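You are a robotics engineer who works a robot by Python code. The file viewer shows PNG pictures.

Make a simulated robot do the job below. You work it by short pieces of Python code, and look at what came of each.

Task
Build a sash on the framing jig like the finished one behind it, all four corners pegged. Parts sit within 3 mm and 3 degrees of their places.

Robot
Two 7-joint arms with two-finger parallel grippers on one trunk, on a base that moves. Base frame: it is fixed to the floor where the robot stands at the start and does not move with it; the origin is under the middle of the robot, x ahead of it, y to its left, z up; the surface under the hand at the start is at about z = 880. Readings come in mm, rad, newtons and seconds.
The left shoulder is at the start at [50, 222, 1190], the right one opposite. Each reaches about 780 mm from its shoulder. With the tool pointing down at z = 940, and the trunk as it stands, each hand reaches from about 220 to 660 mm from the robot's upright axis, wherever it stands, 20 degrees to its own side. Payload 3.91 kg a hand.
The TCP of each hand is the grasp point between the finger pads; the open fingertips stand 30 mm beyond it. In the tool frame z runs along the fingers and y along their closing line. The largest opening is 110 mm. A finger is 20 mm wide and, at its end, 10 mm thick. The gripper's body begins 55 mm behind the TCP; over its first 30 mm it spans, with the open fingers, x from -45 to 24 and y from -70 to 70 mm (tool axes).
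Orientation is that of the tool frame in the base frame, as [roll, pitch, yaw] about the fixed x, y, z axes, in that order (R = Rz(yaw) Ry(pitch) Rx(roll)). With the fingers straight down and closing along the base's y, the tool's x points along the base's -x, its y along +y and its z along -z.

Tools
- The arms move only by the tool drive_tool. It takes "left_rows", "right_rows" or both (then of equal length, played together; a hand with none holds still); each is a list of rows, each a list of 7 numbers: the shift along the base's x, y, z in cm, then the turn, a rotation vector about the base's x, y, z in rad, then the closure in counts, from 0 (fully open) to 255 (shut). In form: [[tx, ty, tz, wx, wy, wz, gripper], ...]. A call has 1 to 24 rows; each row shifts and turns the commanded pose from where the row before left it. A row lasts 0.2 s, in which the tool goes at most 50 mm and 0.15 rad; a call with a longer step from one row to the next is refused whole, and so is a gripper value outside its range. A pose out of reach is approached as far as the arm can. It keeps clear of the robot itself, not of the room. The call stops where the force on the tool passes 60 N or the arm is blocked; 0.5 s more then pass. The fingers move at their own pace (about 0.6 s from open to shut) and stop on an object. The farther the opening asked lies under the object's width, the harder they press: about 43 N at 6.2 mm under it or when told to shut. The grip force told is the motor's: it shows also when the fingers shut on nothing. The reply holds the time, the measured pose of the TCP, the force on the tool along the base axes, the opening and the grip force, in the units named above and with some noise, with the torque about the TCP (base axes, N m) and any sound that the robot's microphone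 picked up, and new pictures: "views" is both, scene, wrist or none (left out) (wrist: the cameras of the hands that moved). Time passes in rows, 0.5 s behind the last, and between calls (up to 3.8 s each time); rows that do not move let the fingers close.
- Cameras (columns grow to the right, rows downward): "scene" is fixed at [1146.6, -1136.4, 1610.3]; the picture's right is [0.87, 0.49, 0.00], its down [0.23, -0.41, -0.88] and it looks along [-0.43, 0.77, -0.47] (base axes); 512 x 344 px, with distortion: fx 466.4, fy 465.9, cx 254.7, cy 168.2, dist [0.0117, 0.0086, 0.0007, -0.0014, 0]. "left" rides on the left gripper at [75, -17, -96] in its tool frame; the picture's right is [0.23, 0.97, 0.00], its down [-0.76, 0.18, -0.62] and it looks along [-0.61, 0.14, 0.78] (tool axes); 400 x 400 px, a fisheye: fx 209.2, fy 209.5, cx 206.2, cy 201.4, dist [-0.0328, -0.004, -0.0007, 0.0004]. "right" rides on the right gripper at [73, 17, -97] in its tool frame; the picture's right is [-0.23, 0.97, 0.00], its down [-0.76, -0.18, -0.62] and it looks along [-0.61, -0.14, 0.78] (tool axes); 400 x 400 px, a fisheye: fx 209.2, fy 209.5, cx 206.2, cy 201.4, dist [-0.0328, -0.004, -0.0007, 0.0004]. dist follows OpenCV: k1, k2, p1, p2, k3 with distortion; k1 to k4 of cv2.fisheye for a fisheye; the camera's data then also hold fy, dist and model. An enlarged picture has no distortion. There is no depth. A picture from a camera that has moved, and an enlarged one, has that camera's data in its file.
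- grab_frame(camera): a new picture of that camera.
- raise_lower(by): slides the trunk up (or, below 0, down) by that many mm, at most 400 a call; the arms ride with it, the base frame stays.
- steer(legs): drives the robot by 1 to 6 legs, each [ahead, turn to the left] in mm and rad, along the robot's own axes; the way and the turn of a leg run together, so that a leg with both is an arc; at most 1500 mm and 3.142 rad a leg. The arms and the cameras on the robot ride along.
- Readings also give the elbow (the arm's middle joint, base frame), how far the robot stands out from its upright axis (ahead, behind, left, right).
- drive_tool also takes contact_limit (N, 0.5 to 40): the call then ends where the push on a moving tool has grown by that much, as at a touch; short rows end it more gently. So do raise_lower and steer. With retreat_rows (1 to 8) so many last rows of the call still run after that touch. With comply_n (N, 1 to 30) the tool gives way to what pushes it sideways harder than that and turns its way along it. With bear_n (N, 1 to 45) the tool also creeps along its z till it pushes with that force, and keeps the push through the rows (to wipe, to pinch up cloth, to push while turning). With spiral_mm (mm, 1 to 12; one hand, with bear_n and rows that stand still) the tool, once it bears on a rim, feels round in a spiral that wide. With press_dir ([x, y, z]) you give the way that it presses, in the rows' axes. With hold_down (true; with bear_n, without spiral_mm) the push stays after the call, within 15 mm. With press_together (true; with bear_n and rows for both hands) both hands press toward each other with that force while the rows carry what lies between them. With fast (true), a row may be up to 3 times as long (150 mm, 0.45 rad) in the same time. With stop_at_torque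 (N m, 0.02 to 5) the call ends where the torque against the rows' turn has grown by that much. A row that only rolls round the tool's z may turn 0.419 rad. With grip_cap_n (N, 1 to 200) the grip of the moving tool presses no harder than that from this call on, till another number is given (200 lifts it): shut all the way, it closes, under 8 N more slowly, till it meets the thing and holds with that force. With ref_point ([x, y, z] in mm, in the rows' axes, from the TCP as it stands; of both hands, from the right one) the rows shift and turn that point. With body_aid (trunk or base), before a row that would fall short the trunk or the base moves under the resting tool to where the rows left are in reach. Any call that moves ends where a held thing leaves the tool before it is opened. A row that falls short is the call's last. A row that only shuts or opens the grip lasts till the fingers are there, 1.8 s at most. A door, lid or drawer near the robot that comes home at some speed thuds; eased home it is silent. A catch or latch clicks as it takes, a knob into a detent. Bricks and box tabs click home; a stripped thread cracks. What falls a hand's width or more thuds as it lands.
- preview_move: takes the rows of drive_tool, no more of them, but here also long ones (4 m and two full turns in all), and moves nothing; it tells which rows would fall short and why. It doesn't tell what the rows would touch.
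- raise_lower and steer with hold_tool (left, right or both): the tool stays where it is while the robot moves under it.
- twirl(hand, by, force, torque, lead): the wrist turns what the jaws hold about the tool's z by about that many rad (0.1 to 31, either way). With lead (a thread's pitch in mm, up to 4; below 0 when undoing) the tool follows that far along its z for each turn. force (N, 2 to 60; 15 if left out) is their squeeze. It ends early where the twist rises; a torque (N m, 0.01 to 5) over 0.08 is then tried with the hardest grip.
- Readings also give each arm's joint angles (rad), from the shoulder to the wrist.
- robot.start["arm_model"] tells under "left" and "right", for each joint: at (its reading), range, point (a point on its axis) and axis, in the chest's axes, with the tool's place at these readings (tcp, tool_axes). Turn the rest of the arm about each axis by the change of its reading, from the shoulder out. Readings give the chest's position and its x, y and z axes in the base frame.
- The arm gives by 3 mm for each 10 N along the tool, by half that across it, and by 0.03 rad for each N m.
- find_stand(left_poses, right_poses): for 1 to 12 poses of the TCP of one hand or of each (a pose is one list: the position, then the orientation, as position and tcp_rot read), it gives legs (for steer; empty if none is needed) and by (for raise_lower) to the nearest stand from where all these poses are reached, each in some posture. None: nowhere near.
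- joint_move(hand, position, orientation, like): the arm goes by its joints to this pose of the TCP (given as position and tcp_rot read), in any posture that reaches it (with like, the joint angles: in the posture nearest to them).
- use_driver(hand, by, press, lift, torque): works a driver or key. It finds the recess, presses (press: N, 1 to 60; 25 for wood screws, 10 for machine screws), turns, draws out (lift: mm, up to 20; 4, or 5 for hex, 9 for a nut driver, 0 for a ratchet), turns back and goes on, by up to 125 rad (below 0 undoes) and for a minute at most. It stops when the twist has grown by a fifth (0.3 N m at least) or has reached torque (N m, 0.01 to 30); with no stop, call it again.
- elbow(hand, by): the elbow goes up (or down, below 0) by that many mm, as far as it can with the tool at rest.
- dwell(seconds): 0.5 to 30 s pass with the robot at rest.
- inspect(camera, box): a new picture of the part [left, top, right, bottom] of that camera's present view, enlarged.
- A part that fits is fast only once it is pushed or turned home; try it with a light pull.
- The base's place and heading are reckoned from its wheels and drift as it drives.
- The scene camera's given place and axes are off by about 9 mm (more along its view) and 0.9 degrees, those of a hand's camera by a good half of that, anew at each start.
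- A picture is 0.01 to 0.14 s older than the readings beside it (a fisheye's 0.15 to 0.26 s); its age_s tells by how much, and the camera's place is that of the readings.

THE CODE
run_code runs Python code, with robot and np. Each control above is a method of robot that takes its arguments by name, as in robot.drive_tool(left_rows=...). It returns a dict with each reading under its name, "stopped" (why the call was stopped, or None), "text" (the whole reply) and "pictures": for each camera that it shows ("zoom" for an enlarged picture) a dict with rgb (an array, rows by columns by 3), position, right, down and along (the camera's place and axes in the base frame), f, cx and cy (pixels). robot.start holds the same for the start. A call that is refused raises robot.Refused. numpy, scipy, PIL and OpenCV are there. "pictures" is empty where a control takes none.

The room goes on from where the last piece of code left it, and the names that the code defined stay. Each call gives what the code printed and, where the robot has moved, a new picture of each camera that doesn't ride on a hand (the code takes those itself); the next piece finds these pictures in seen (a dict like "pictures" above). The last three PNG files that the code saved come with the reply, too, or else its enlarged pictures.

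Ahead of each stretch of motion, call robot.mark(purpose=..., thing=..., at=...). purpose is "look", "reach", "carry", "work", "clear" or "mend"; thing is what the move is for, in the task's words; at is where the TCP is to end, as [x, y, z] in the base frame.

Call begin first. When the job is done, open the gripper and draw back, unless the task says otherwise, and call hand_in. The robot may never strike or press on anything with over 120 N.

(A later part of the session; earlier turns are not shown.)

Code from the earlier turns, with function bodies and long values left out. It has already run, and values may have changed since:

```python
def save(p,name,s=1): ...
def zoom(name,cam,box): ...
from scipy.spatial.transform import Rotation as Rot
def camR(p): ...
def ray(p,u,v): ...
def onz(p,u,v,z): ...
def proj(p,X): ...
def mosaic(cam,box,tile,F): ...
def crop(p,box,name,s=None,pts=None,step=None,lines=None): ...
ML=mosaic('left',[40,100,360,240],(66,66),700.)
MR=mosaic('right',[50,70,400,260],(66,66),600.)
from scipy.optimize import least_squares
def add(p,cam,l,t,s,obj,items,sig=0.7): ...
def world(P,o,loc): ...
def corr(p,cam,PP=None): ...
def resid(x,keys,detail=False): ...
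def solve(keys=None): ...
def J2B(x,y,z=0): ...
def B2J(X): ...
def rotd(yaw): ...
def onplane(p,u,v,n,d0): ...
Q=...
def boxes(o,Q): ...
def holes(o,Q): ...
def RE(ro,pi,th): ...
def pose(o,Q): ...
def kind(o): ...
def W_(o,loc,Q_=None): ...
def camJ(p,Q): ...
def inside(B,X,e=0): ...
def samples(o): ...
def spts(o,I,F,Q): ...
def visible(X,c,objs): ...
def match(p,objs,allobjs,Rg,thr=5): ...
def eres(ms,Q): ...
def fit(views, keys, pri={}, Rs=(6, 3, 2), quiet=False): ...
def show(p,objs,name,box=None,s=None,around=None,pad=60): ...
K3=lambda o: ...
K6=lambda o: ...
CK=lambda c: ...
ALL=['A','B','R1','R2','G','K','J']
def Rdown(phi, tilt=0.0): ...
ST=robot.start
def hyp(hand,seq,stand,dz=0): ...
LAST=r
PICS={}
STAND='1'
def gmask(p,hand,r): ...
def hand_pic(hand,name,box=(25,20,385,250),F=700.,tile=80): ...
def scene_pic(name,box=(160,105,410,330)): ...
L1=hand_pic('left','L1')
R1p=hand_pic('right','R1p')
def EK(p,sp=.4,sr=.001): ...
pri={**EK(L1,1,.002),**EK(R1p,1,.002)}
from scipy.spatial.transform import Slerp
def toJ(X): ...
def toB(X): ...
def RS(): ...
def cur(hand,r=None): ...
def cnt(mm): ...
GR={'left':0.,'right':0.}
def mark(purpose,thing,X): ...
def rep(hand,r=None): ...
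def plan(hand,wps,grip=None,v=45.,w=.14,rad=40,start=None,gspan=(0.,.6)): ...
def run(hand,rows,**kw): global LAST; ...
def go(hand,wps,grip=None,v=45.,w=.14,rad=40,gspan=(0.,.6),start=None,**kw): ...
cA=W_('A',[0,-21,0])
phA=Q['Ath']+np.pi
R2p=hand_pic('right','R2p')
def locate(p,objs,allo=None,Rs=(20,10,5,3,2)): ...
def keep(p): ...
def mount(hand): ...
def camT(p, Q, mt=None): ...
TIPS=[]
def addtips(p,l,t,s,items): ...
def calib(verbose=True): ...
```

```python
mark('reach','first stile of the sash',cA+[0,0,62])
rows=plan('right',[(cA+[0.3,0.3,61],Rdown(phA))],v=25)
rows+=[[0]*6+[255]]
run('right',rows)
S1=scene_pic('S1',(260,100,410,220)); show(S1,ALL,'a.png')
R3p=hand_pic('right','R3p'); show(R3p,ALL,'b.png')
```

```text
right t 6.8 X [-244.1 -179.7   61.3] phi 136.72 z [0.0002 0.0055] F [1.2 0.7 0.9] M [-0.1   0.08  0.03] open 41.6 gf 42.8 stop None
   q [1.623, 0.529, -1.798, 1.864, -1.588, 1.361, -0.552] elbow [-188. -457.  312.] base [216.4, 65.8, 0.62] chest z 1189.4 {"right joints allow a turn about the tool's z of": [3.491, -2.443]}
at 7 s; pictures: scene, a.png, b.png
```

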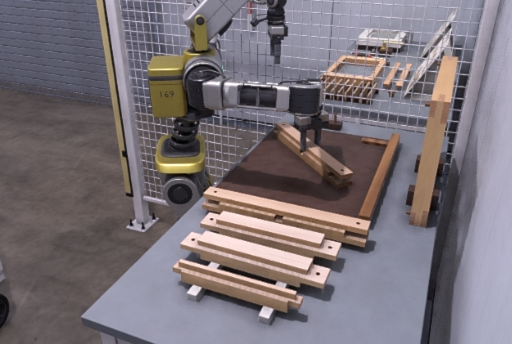

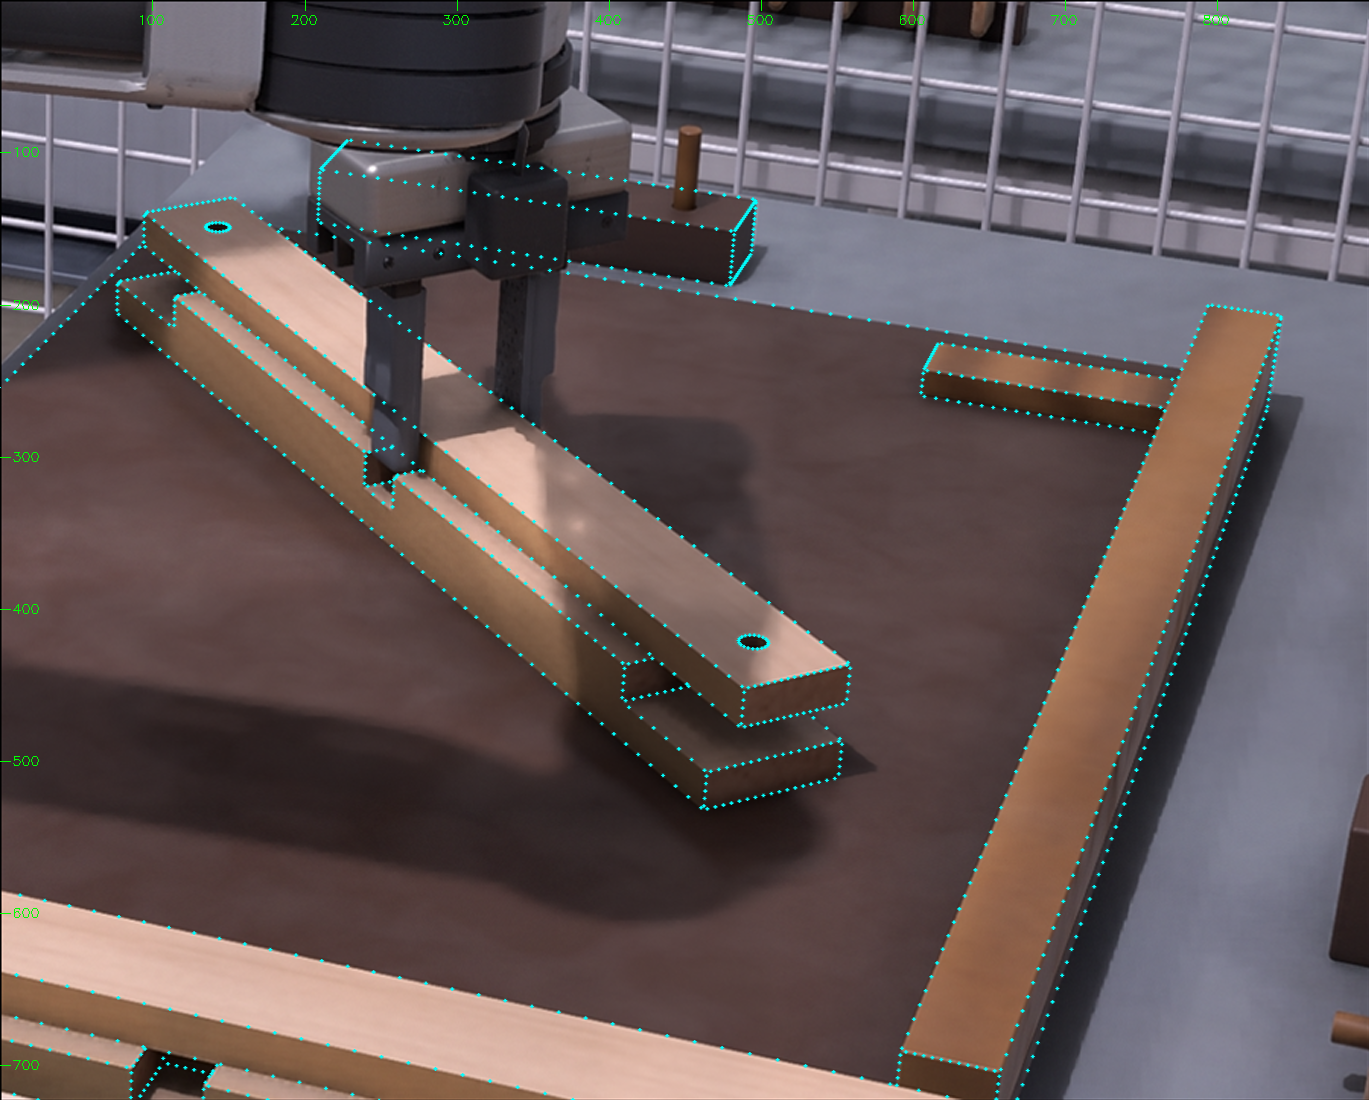

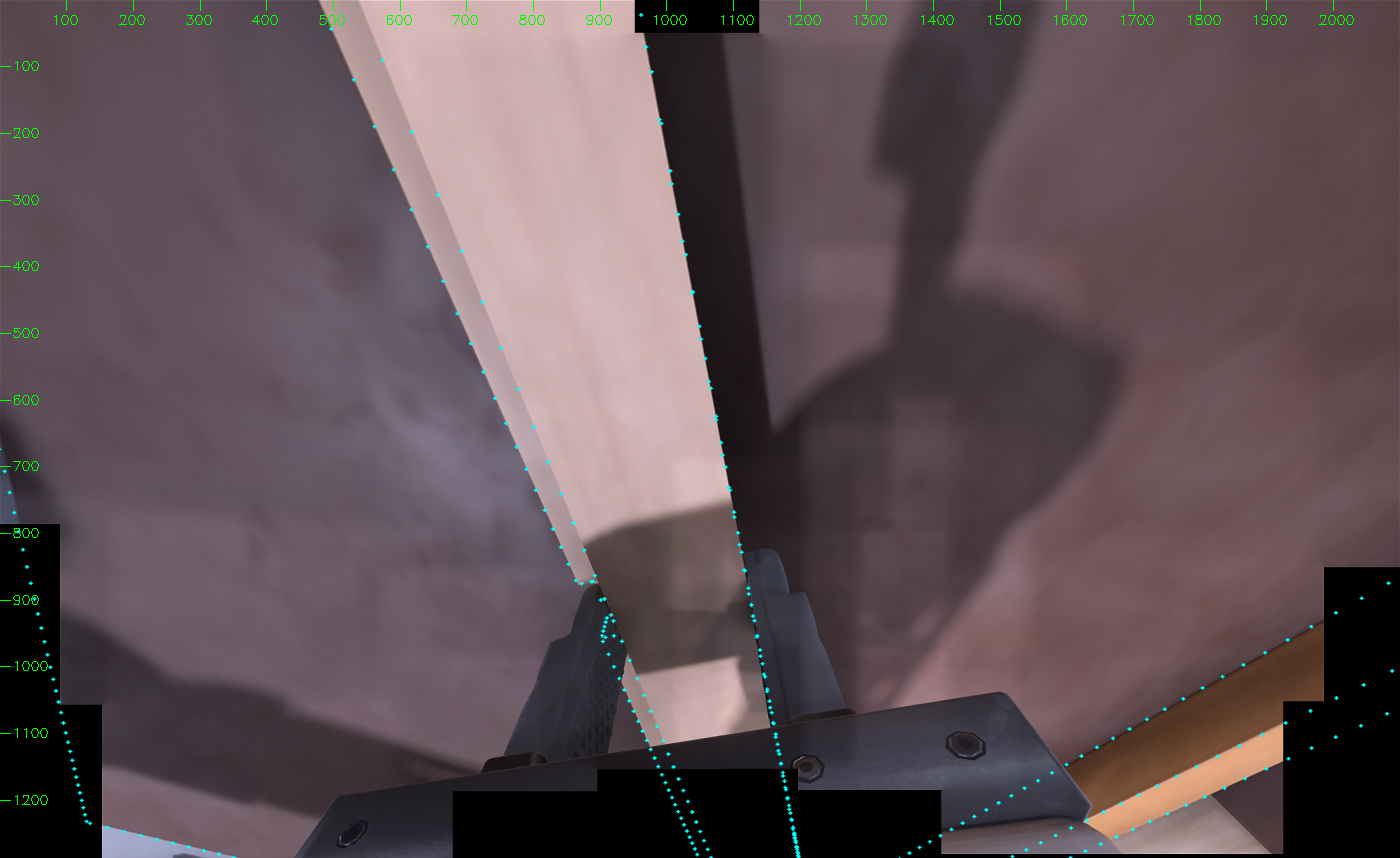

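```python
def vtool(p):
    c=camJ(p,Q); ct=camT(p,Q); R=camR(c)@camR(ct).T; return c['position']-R@ct['position'],R
pri=EK(R3p,1,.002)
fit([(S1,['A'],ALL),(R3p,['A','J'],ALL)],K3('A')+list(pri),pri,Rs=(8,4,2))
HOLD={}
def sethold(o,X,R):
    Ro,to=pose(o,Q); HOLD[o]=(R.T@Ro,R.T@(to-X)); print('in hand',HOLD[o][1].round(2),Rot.from_matrix(HOLD[o][0]).as_euler('xyz').round(4))
def toolfor(o,x,y,z,th):
    Rh,th_=HOLD[o]; R=RE(0,0,th)@Rh.T; return np.array([x,y,z])-R@th_,R
sethold('A',*cur('right')); sethold('A',*vtool(R3p))
X0,R0=cur('right'); X1,R1_=toolfor('A',-5,-233,4,-np.pi/2)
mark('carry','first stile to the jig fence',toolfor('A',0,-231,0,-np.pi/2)[0])
go('right',[(X0+[0,0,35],None),(X1+[-8,-3,30],R1_),(X1,R1_)],v=32,w=.11,rad=25)
S2=scene_pic('S2',(260,100,410,230)); R4p=hand_pic('right','R4p')
def follow(o,X,R):
    Rh,t=HOLD[o]; e=Rot.from_matrix(R@Rh).as_euler('xyz'); c=X+R@t; Q.update({o+'x':c[0],o+'y':c[1],o+'z':c[2],o+'ro':e[0],o+'pi':e[1],o+'th':e[2]}); print('expected',c.round(2),e.round(4))
follow('A',*cur('right'))
fit([(S2,['A'],ALL)],K6('A'),Rs=(8,4,2))
show(S2,ALL,'a.png');show(R4p,ALL,'b.png')
```

```text
S1/A:479:0.09 R3p/A:80:0.26 R3p/J:10:0.14
Ax=-229.24±0.07, Ay=-166.30±0.08, Ath=-0.7576±0.0003, eR3p0=-0.69±0.38, eR3p1=0.02±0.29, eR3p2=0.25±0.13, eR3p3=-0.0008±0.0007, eR3p4=-0.0006±0.0011, eR3p5=-0.0003±0.0007
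in hand [-1.83 19.71 61.39] [ 3.1374  0.0036 -3.1394]
in hand [-1.8  20.39 61.71] [3.1371e+00 1.7000e-03 3.1415e+00]
right t 10.0 X [ -24.5 -231.2   65.8] phi 90.08 z [ 0.0063 -0.0053] F [ 0.4  0.5 -5.1] M [-0.01 -0.05  0.03] open 41.6 gf 42.7 stop None
   q [1.593, 0.55, -1.782, 1.091, -1.468, 1.403, -0.539] elbow [-191. -463.  299.] base [216.4, 65.8, 0.62] chest z 1189.2 {"right joints allow a turn about the tool's z of": [3.491, -2.443]}
expected [  -3.73 -233.26    4.27] [ 0.0018 -0.007  -1.5693]
S2/A:265:0.07
Ax=-4.67±0.32, Ay=-235.52±1.93, Az=4.89±1.02, Ath=-1.5696±0.0005, Aro=-0.0012±0.0026, Api=-0.0080±0.0014
at 10 s; pictures: scene, a.png, b.png
```

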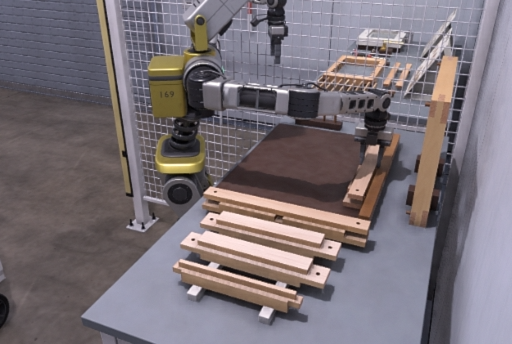

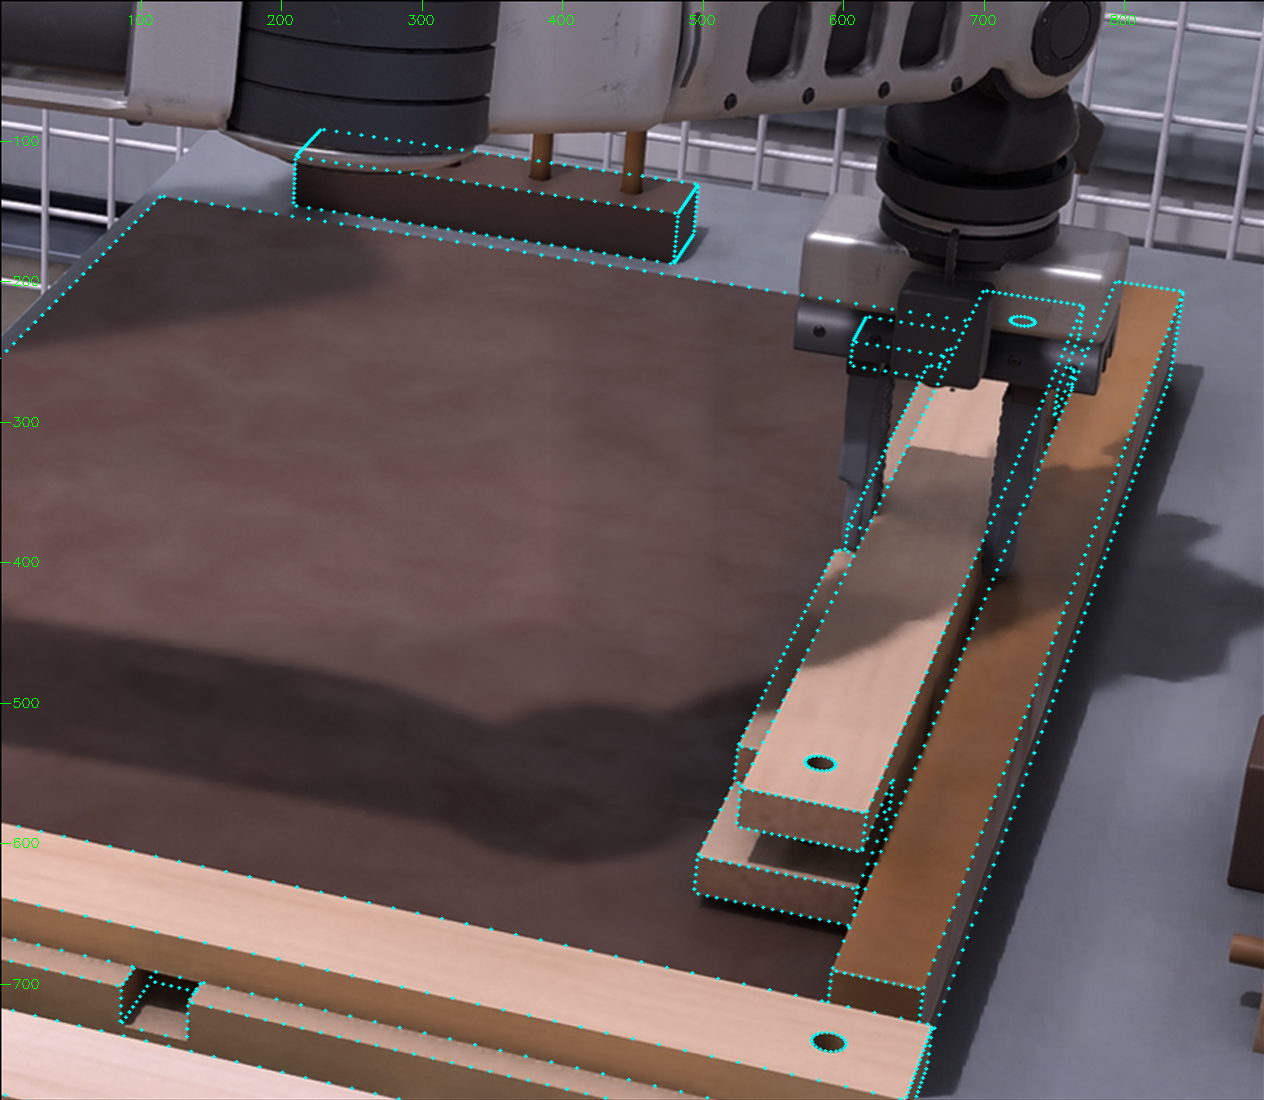

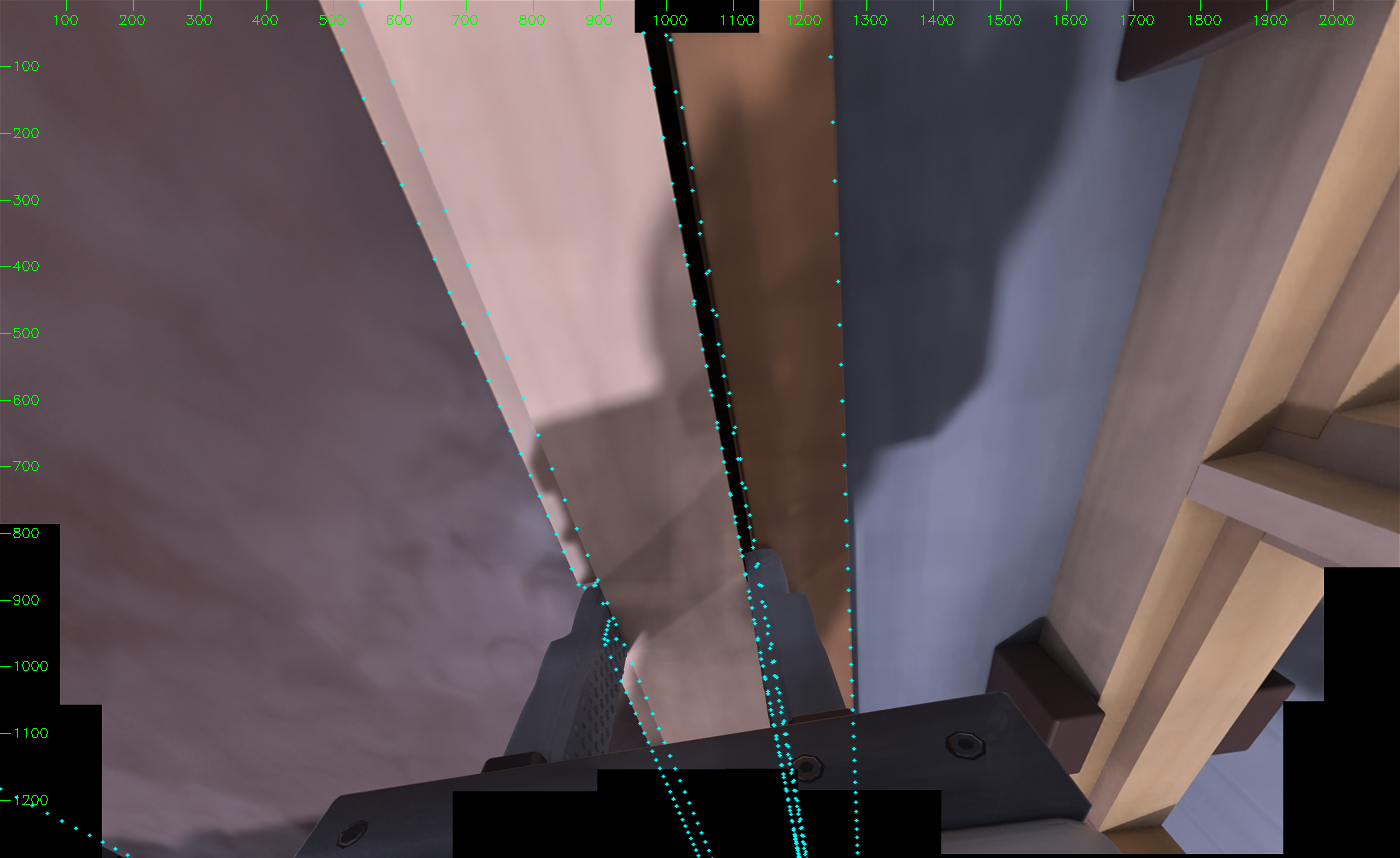

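```python
def rel(hand,steps,grip=None):
    # steps: (dX mm, rotvec, n rows[, grip]) in the jig frame
    rows=[];g=GR[hand] if grip is None else grip
    for st in steps:
        d,w,n=st[:3]
        if len(st)>3: g=st[3]
        rows+=[[float(x) for x in np.r_[RS()@np.array(d,float)/10/n,RS()@np.array(w,float)/n,round(g)]]]*n
    return rows
Z3=[0,0,0]
run('right',rel('right',[([3.5,2.7,-3.6],[0.006,0,-0.001],2),([1.8,0,-1.0],Z3,2)]))
S3=scene_pic('S3',(310,120,410,230)); follow('A',*cur('right'))
Q.update(Az=0,Aro=0,Api=0)
fit([(S3,['A'],ALL)],K3('A'),Rs=(6,3,2)); show(S3,ALL,'a.png')
```

```text
right t 11.0 X [ -20.4 -229.7   63.1] phi 90.08 z [0.0013 0.0037] F [-1.8  0.  -0.2] M [-0.01 -0.06  0.02] open 41.6 gf 43.8 stop None
   q [1.581, 0.532, -1.775, 1.047, -1.461, 1.398, -0.565] elbow [-189. -461.  298.] base [216.4, 65.8, 0.62] chest z 1189.2 {"right joints allow a turn about the tool's z of": [3.491, -2.443]}
expected [ 6.0000e-02 -2.3129e+02  1.4500e+00] [-0.0032  0.002  -1.5693]
S3/A:244:0.19
Ax=-0.62±0.07, Ay=-228.59±0.11, Ath=-1.5698±0.0005
at 11 s; pictures: scene, a.png
```

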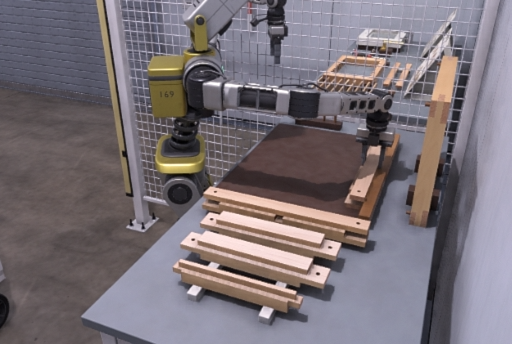

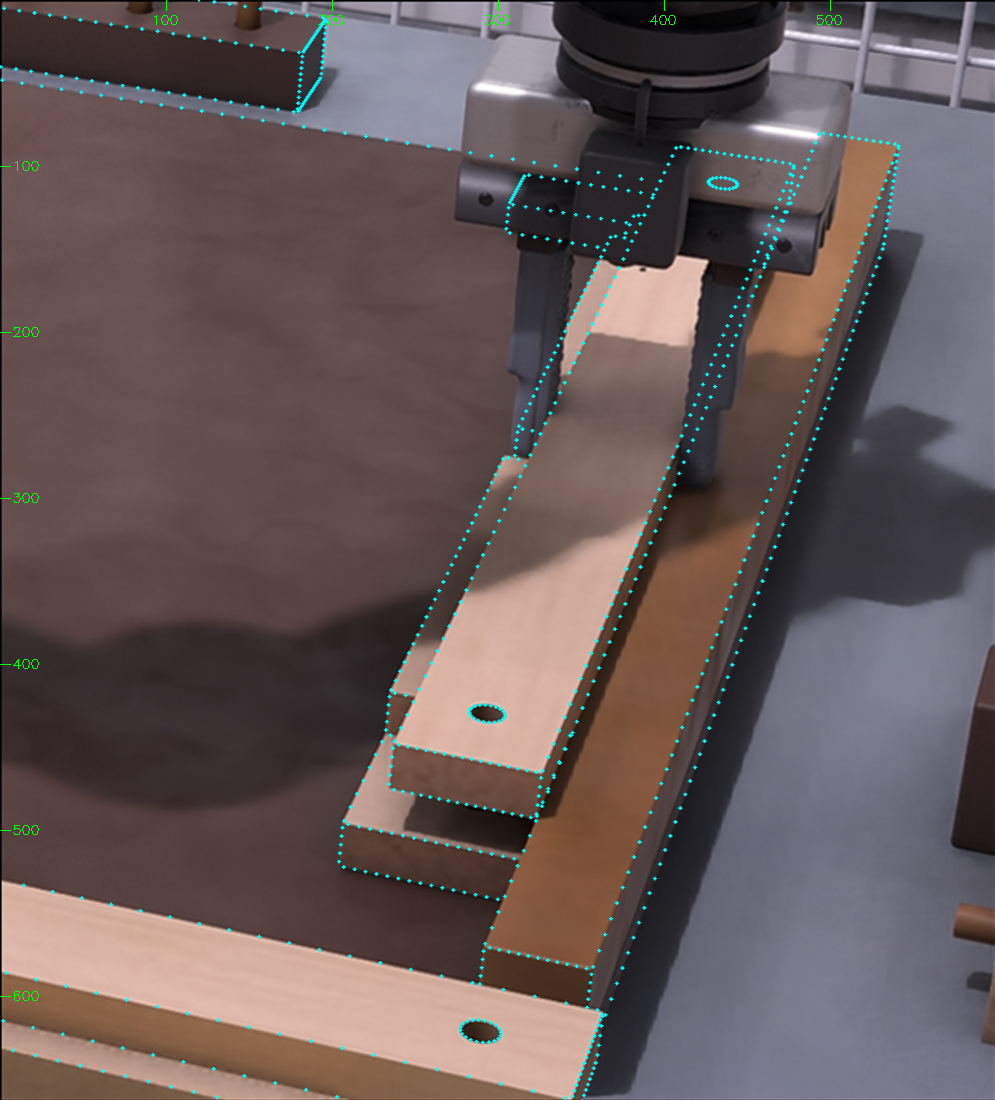

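```python
R5p=hand_pic('right','R5p'); L2=hand_pic('left','L2',box=(0,60,240,250))
follow('A',*cur('right'))
pri={**EK(R5p,.7,.002),**EK(L2,1,.002)}
fit([(S3,['A'],ALL),(R5p,['A','J'],ALL),(L2,['A','J','K'],ALL)],K6('A')+list(pri),pri,Rs=(8,4,2))
print(vtool(R5p)[0])
show(L2,ALL,'a.png');show(R5p,ALL,'b.png',box=[700,600,1400,1150]); crop(S3,[280,200,480,340],'c.png',s=6)
```

```text
expected [ 6.0000e-02 -2.3129e+02  1.4500e+00] [-0.0032  0.002  -1.5693]
S3/A:246:0.14 R5p/A:76:0.25 R5p/J:43:0.29 L2/A:97:0.26 L2/J:114:0.33 L2/K:138:0.14
Ax=-0.10±0.06, Ay=-230.80±0.23, Az=1.65±0.20, Ath=-1.5709±0.0003, Aro=-0.0021±0.0016, Api=0.0016±0.0008, eR5p0=-0.88±0.20, eR5p1=0.00±0.70, eR5p2=-0.65±0.25, eR5p3=-0.0013±0.0017, eR5p4=-0.0014±0.0013, eR5p5=-0.0002±0.0005, eL20=-2.62±0.40, eL21=0.18±0.50, eL22=1.03±0.57, eL23=0.0007±0.0010, eL24=-0.0008±0.0012, eL25=0.0014±0.0005
[ -20.66899255 -229.94515488   63.05371483]
at 11 s; pictures: a.png, b.png, c.png
```

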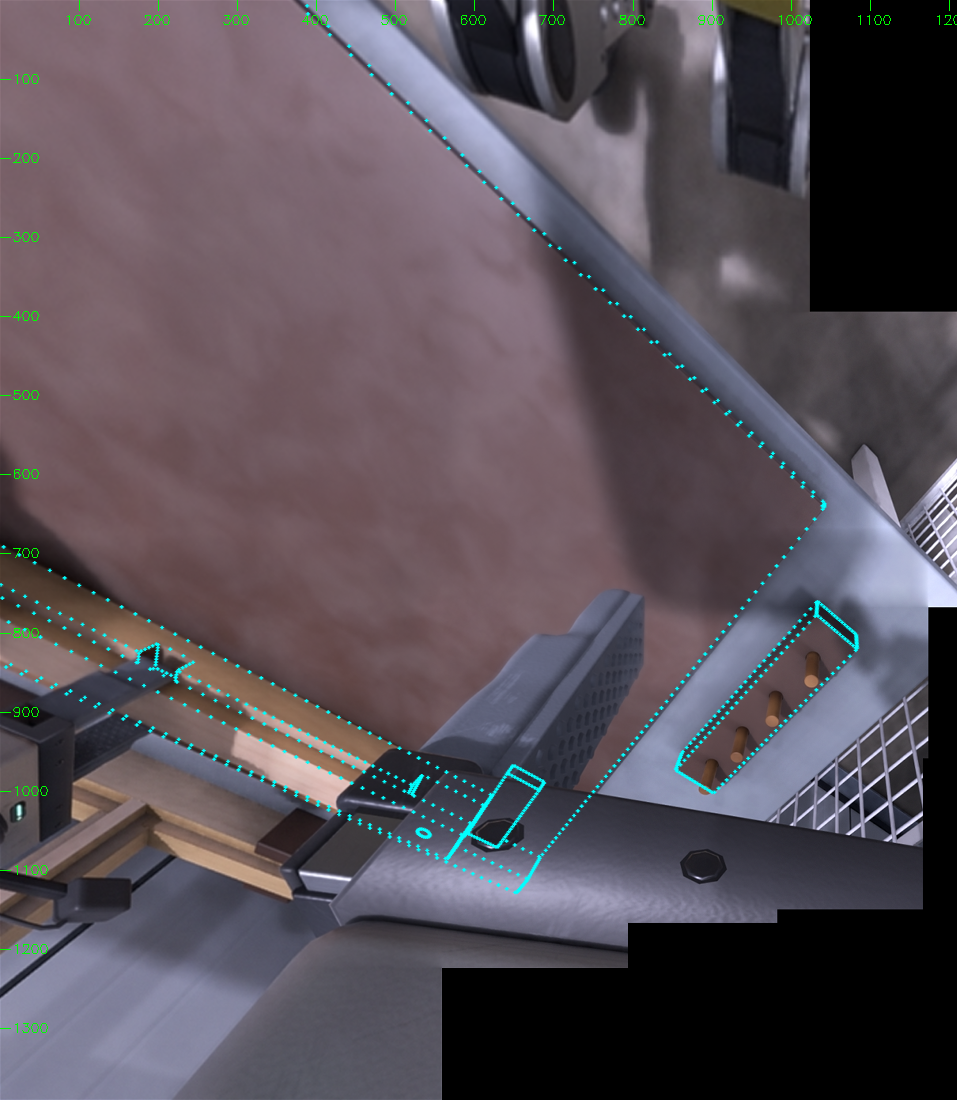

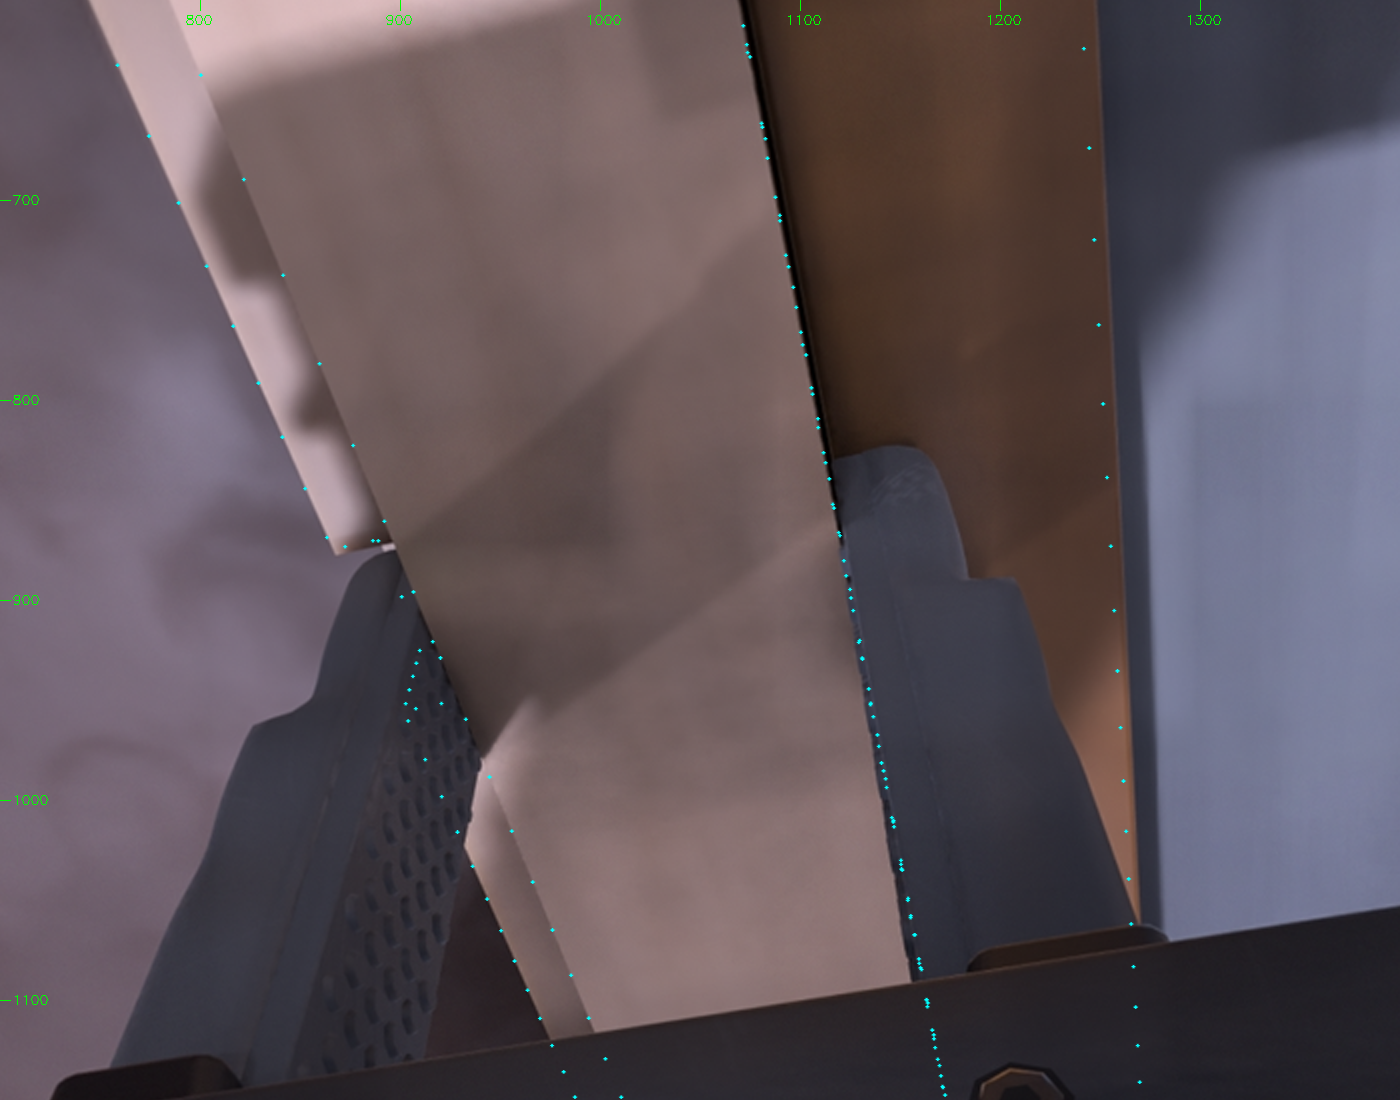

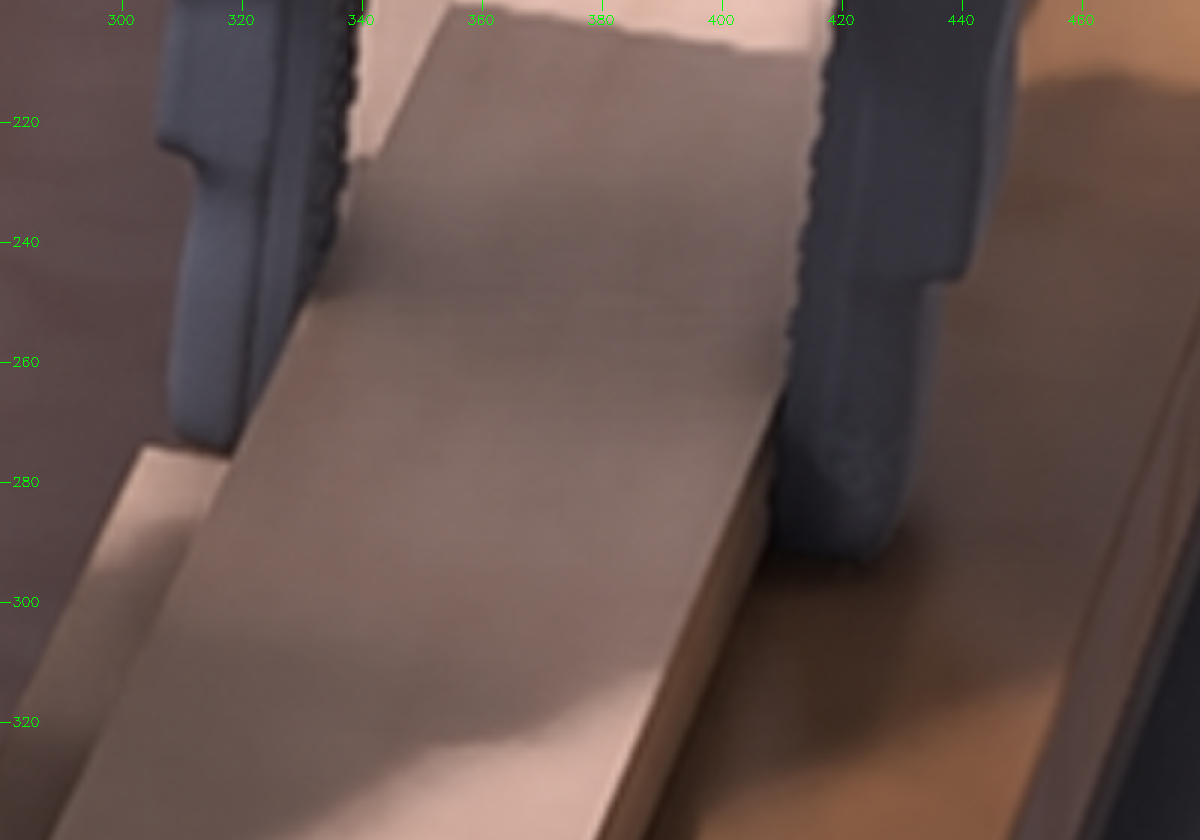

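```python
X0,R0=cur('right')
mark('clear','first stile',X0+[0,0,50])
run('right',rel('right',[(Z3,Z3,1,cnt(56))]))
c=W_('R1',[0,-27,0]); print(c)
mark('reach','first rail of the sash',c+[0,0,37])
go('right',[(X0+[0,0,55],None),(c+[0,25,120],Rdown(Q['R1th'])),(c+[0,0,92],None)],grip=cnt(78),rad=30,gspan=(.1,.7))
R6p=hand_pic('right','R6p'); S4=scene_pic('S4')
Q.update(Az=0,Aro=0,Api=0); fit([(S4,['A'],ALL)],K3('A'),Rs=(6,3,2))
locate(R6p,ALL); show(R6p,ALL,'a.png'); show(S4,ALL,'b.png',around=[[-110,70,0],[40,-540,0],[40,70,50]])
```

```text
right t 13.1 X [ -20.3 -229.8   63.1] phi 89.97 z [0.0033 0.0017] F [-1.1 -0.1  1.3] M [-0.03 -0.07 -0.01] open 55.7 gf 0.1 stop None
   q [1.581, 0.531, -1.775, 1.045, -1.463, 1.398, -0.565] elbow [-189. -461.  298.] base [216.4, 65.8, 0.62] chest z 1189.2 {'left_mean force': [0.06, 0.13, -0.19], 'right_mean force': [0.0, 0.01, -0.22], "right joints allow a turn about the tool's z of": [3.491, -2.443]}
[-190.64987723 -710.54108079    8.1745342 ]
right t 16.5 X [-190.1 -711.7   96.6] phi 0.53 z [0.0017 0.0023] F [-0.4  0.7  0.1] M [ 0.02 -0.03 -0.02] open 77.4 gf 0.0 stop None
   q [1.85, 2.107, -1.751, 1.857, -1.686, 1.667, 0.25] elbow [-474. -764.  264.] base [216.4, 65.8, 0.62] chest z 1190.2 {"right joints allow a turn about the tool's z of": [2.793, -3.142]}
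S4/A:338:0.09
Ax=-0.21±0.04, Ay=-230.51±0.11, Ath=-1.5710±0.0003
R6p/B:124:0.15 R6p/R1:106:0.29 R6p/R2:70:0.22 R6p/G:98:0.17 R6p/J:27:0.27
eR6p0=0.15±0.12, eR6p1=-2.56±0.05, eR6p2=-1.28±0.03, eR6p3=0.0024±0.0002, eR6p4=0.0036±0.0004, eR6p5=-0.0034±0.0003
at 16 s; pictures: scene, a.png, b.png
```

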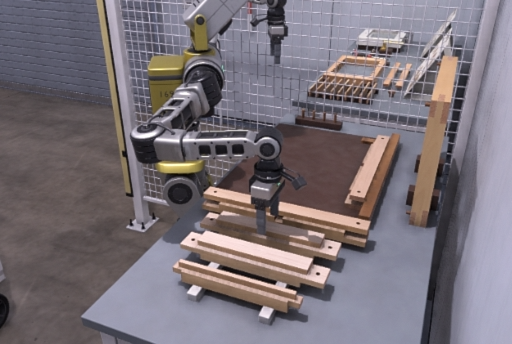

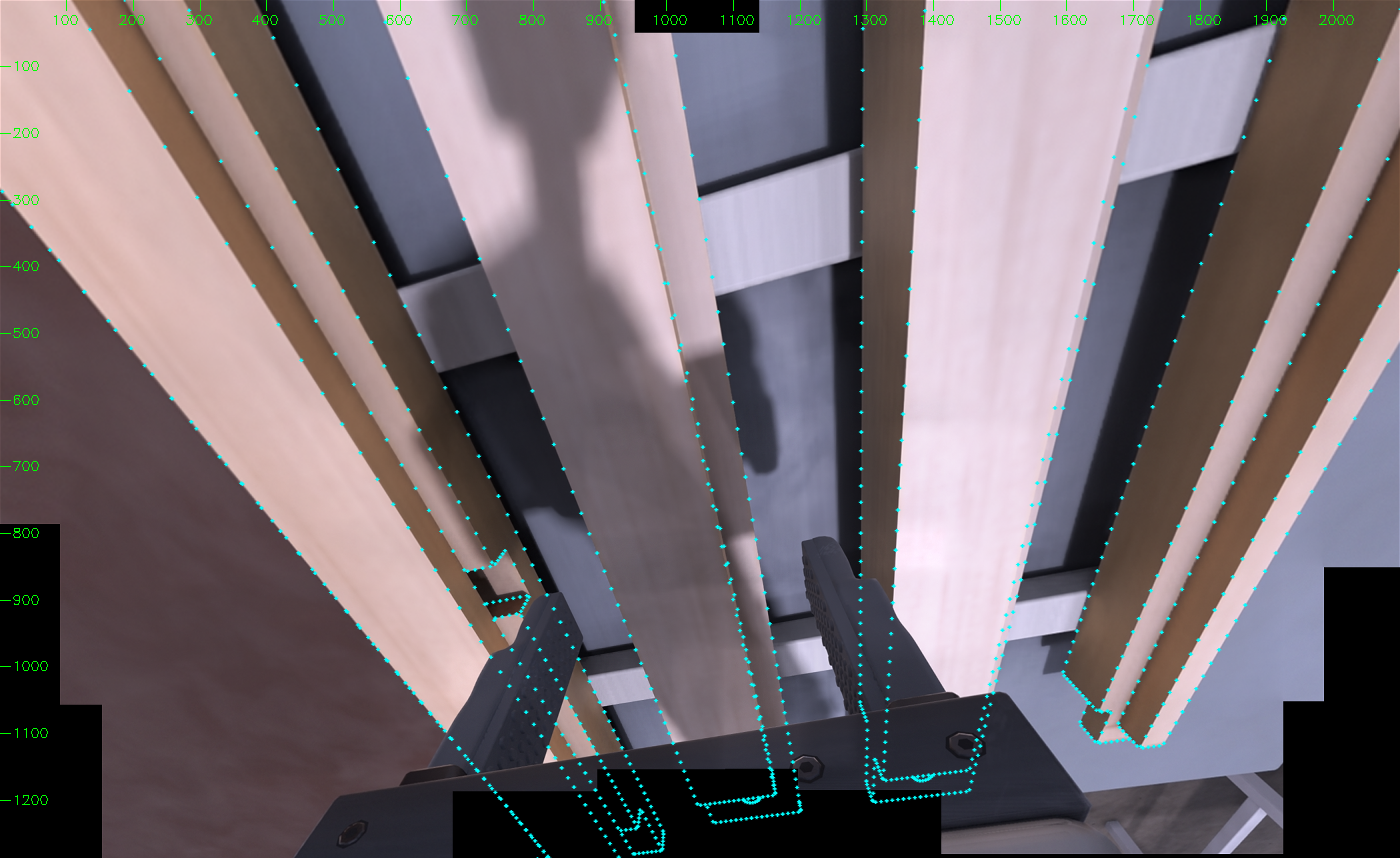

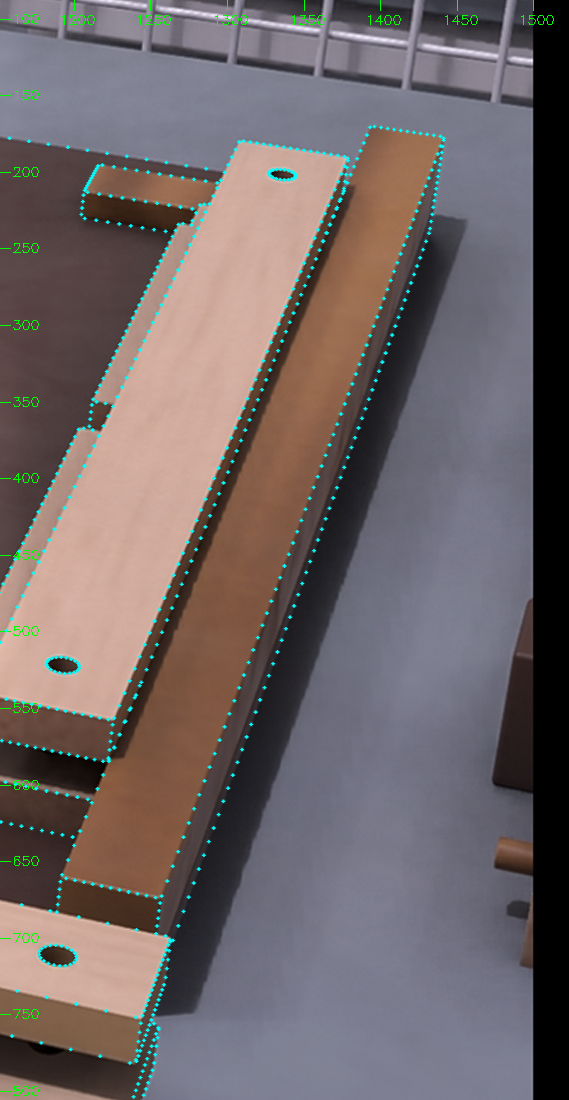

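```python
keep(R6p);keep(R3p);calib()
Xv,Rv=vtool(R6p); print(Xv,Rot.from_matrix(Rv@Rdown(Q['R1th']).T).as_rotvec())
c=W_('R1',[0,-27,0])
rows=plan('right',[(c+[0,0,37],Rdown(Q['R1th']))],v=25,start=(Xv,Rv))+[[0]*6+[255]]
run('right',rows)
R7p=hand_pic('right','R7p'); S5=scene_pic('S5',(160,180,380,320))
pri=EK(R7p,3,.004)
fit([(S5,['R1'],ALL),(R7p,['B','R1','R2','G','J'],ALL)],K3('R1')+list(pri),pri,Rs=(12,6,3,2))
print(vtool(R7p)[0]); sethold('R1',*vtool(R7p)); show(R7p,ALL,'a.png')
```

```text
L1 [ 0.45  0.15 -0.84] [-0.0007  0.0002  0.0002]
R1p [ 0.44  1.62 -0.83] [-0.0023  0.0011  0.0014]
R2p [-0.38 -0.47  1.13] [0.0006 0.0001 0.0011]
ML [-0.36  0.03  1.08] [ 0.0002 -0.0006 -0.0004]
MR [ 0.36 -0.03 -0.09] [ 0.0015 -0.001  -0.0003]
R3p [-0.76  0.12  0.32] [-0.0002 -0.001   0.0006]
R6p [ 0.13 -0.88 -0.43] [ 0.0007  0.001  -0.0025]
[-1.6 -0.7] [-0.9  0.8] [1.6 1.1] [ 0.1 -2.2] [ 1.1 -0.9] [0.8 0.4] [-1.9  0.2] [-0.1  0.3] 
 cL0=-4.8500±0.46, cL1=7.3320±0.71, cL2=-0.7793±0.95, cL3=-0.0011±0.0011, cL4=-0.0073±0.0013, cL5=0.0001±0.0014, cR0=4.3485±0.19, cR1=-0.1936±0.36, cR2=-6.1389±0.72, cR3=0.0054±0.00067, cR4=0.0073±0.0011, cR5=-0.0021±0.0011, tipw=9.6144±0.12, tipz=30.1905±0.5, tipo=-0.0367±0.19, s0x=815.9030±1, s0y=439.8555±0.93, s0z=888.6137±0.86, s0th=0.1142±0.0016, s0ro=-0.0005±0.00076, s0pi=-0.0009±0.00072, s1x=811.3333±0.59, s1y=442.9420±0.48, s1z=888.9148±0.82, s1th=0.1219±0.0013, s1ro=0.0003±0.00051, s1pi=-0.0002±0.00056
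[-190.0932236  -711.4419231    96.90085453] [ 5.16936637e-03  7.64389283e-05 -1.78435829e-03]
right t 18.9 X [-190.1 -709.5   45.2] phi 0.52 z [ 0.0028 -0.0039] F [ 0.3 -0.3 -0.2] M [-0.03  0.01  0.02] open 53.6 gf 42.6 stop None
   q [1.841, 2.105, -1.915, 1.84, -1.737, 1.501, 0.257] elbow [-474. -766.  259.] base [216.4, 65.8, 0.62] chest z 1189.3 {"right joints allow a turn about the tool's z of": [2.793, -3.142]}
S5/R1:328:0.24 R7p/B:81:0.17 R7p/R1:63:0.43 R7p/R2:42:0.44 R7p/G:21:0.39
R1x=-190.87±0.04, R1y=-683.76±0.04, R1th=0.0093±0.0004, eR7p0=-0.63±0.21, eR7p1=-1.02±0.07, eR7p2=-1.20±0.03, eR7p3=0.0002±0.0004, eR7p4=-0.0006±0.0006, eR7p5=0.0011±0.0005
[-191.97415185 -710.86781143   44.58742071]
in hand [  1.26 -27.22  36.33] [-3.1383e+00 -2.7000e-03  1.0000e-04]
at 19 s; pictures: scene, a.png
```

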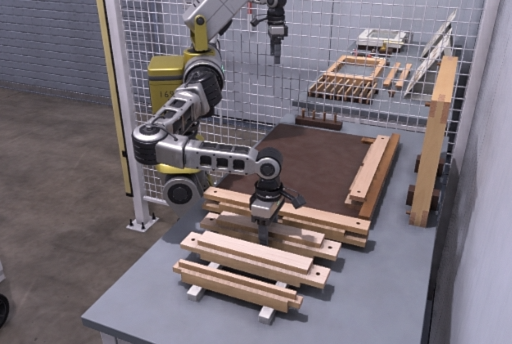

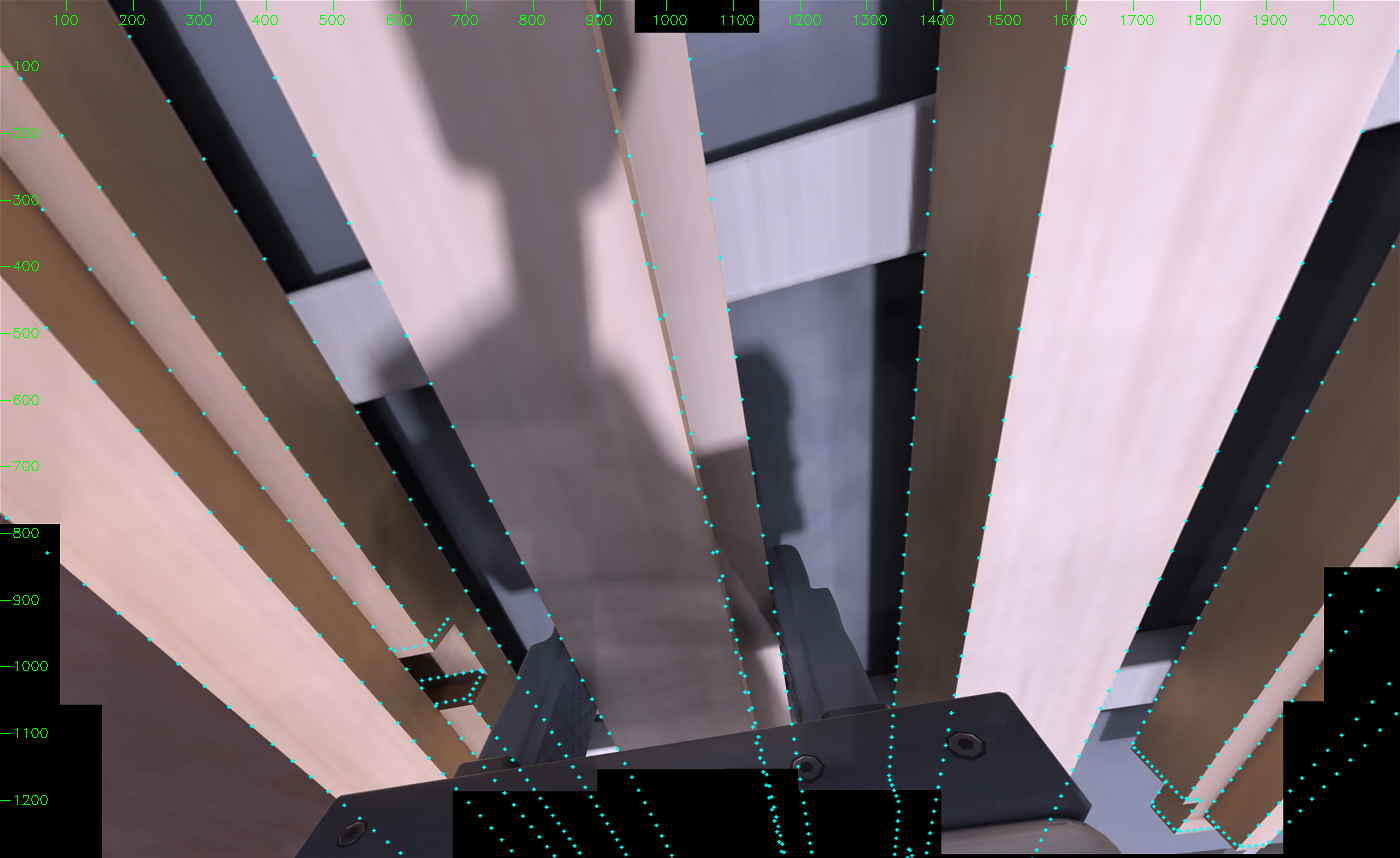

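```python
HOLD['R1'][1][0]=-0.8
X0,R0=cur('right'); X1,R1_=toolfor('R1',-240,0.8,3.5,0)
mark('carry','first rail to the left slot of the stile',X1)
go('right',[(X0+[0,0,85],None),([-205,-400,125],None),(X1+[-3,-10,65],R1_),(X1,R1_)],v=44,w=.11,rad=30)
def measure(o,name,sbox=(240,105,410,230),lbox=(0,60,240,250),keys=None,useL=True,Rs=(12,6,3,2),others=()):
    s=scene_pic('S'+name,sbox); r=hand_pic('right','R'+name)
    follow(o,*cur('right')); pri=EK(r,1.5,.002); ob=[o]+list(others)
    fit([(s,[o],ALL)],K6(o),{k:(Q[k],1. if i<3 else .004) for i,k in enumerate(K6(o))},Rs=(8,4),quiet=True)
    views=[(s,ob,ALL),(r,ALL)]
    if useL:
        l=hand_pic('left','L'+name,box=lbox); pl=EK(l,2,.003); fit([(l,['J','K','A'],ALL)],list(pl),pl,Rs=(10,5,3),quiet=True); pri.update(pl); views.append((l,ALL))
    pr=EK(r,1.5,.002); fit([(r,ALL)],list(pr),pr,Rs=(16,8,4),quiet=True)
    fit(views,(keys or K6(o))+list(pri),pri,Rs=(4,3,2))
    print('vtool',vtool(r)[0].round(2)); sethold(o,*vtool(r))
    show(s,ALL,'a.png');show(r,ALL,'b.png')
    if useL: show(l,ALL,'c.png')
measure('R1','8')
```

```text
right t 23.6 X [-240.2  -26.7   39.9] phi -0.05 z [ 0.0018 -0.0009] F [ 0.5  0.  -3. ] M [-0.01 -0.02  0.02] open 53.7 gf 43.1 stop None
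   q [1.517, -0.002, -1.74, 1.148, -1.553, 1.393, 1.656] elbow [-235. -311.  281.] base [216.4, 65.8, 0.62] chest z 1187.7 {"right joints allow a turn about the tool's z of": [1.222, -4.538]}
expected [-240.87    0.46    3.5 ] [ 0.0024  0.0009 -0.001 ]
S8/R1:391:0.13 R8/R1:54:0.24 R8/K:76:0.31 R8/J:20:0.08 L8/A:124:0.20 L8/R1:171:0.24 L8/K:140:0.12 L8/J:111:0.40
R1x=-241.43±0.07, R1y=0.84±0.15, R1z=2.35±0.10, R1th=-0.0011±0.0007, R1ro=0.0032±0.0019, R1pi=0.0016±0.0005, eR80=-0.20±0.27, eR81=-0.15±0.19, eR82=0.57±0.33, eR83=0.0015±0.0014, eR84=0.0019±0.0011, eR85=-0.0012±0.0008, eL80=-2.95±0.36, eL81=0.27±0.45, eL82=-0.54±0.51, eL83=0.0016±0.0009, eL84=-0.0025±0.0011, eL85=0.0015±0.0004
vtool [-240.48  -26.55   40.63]
in hand [ -1.07 -27.3   38.34] [-3.1408e+00 -3.2000e-03 -9.0000e-04]
at 24 s; pictures: scene, a.png, b.png, c.png
```

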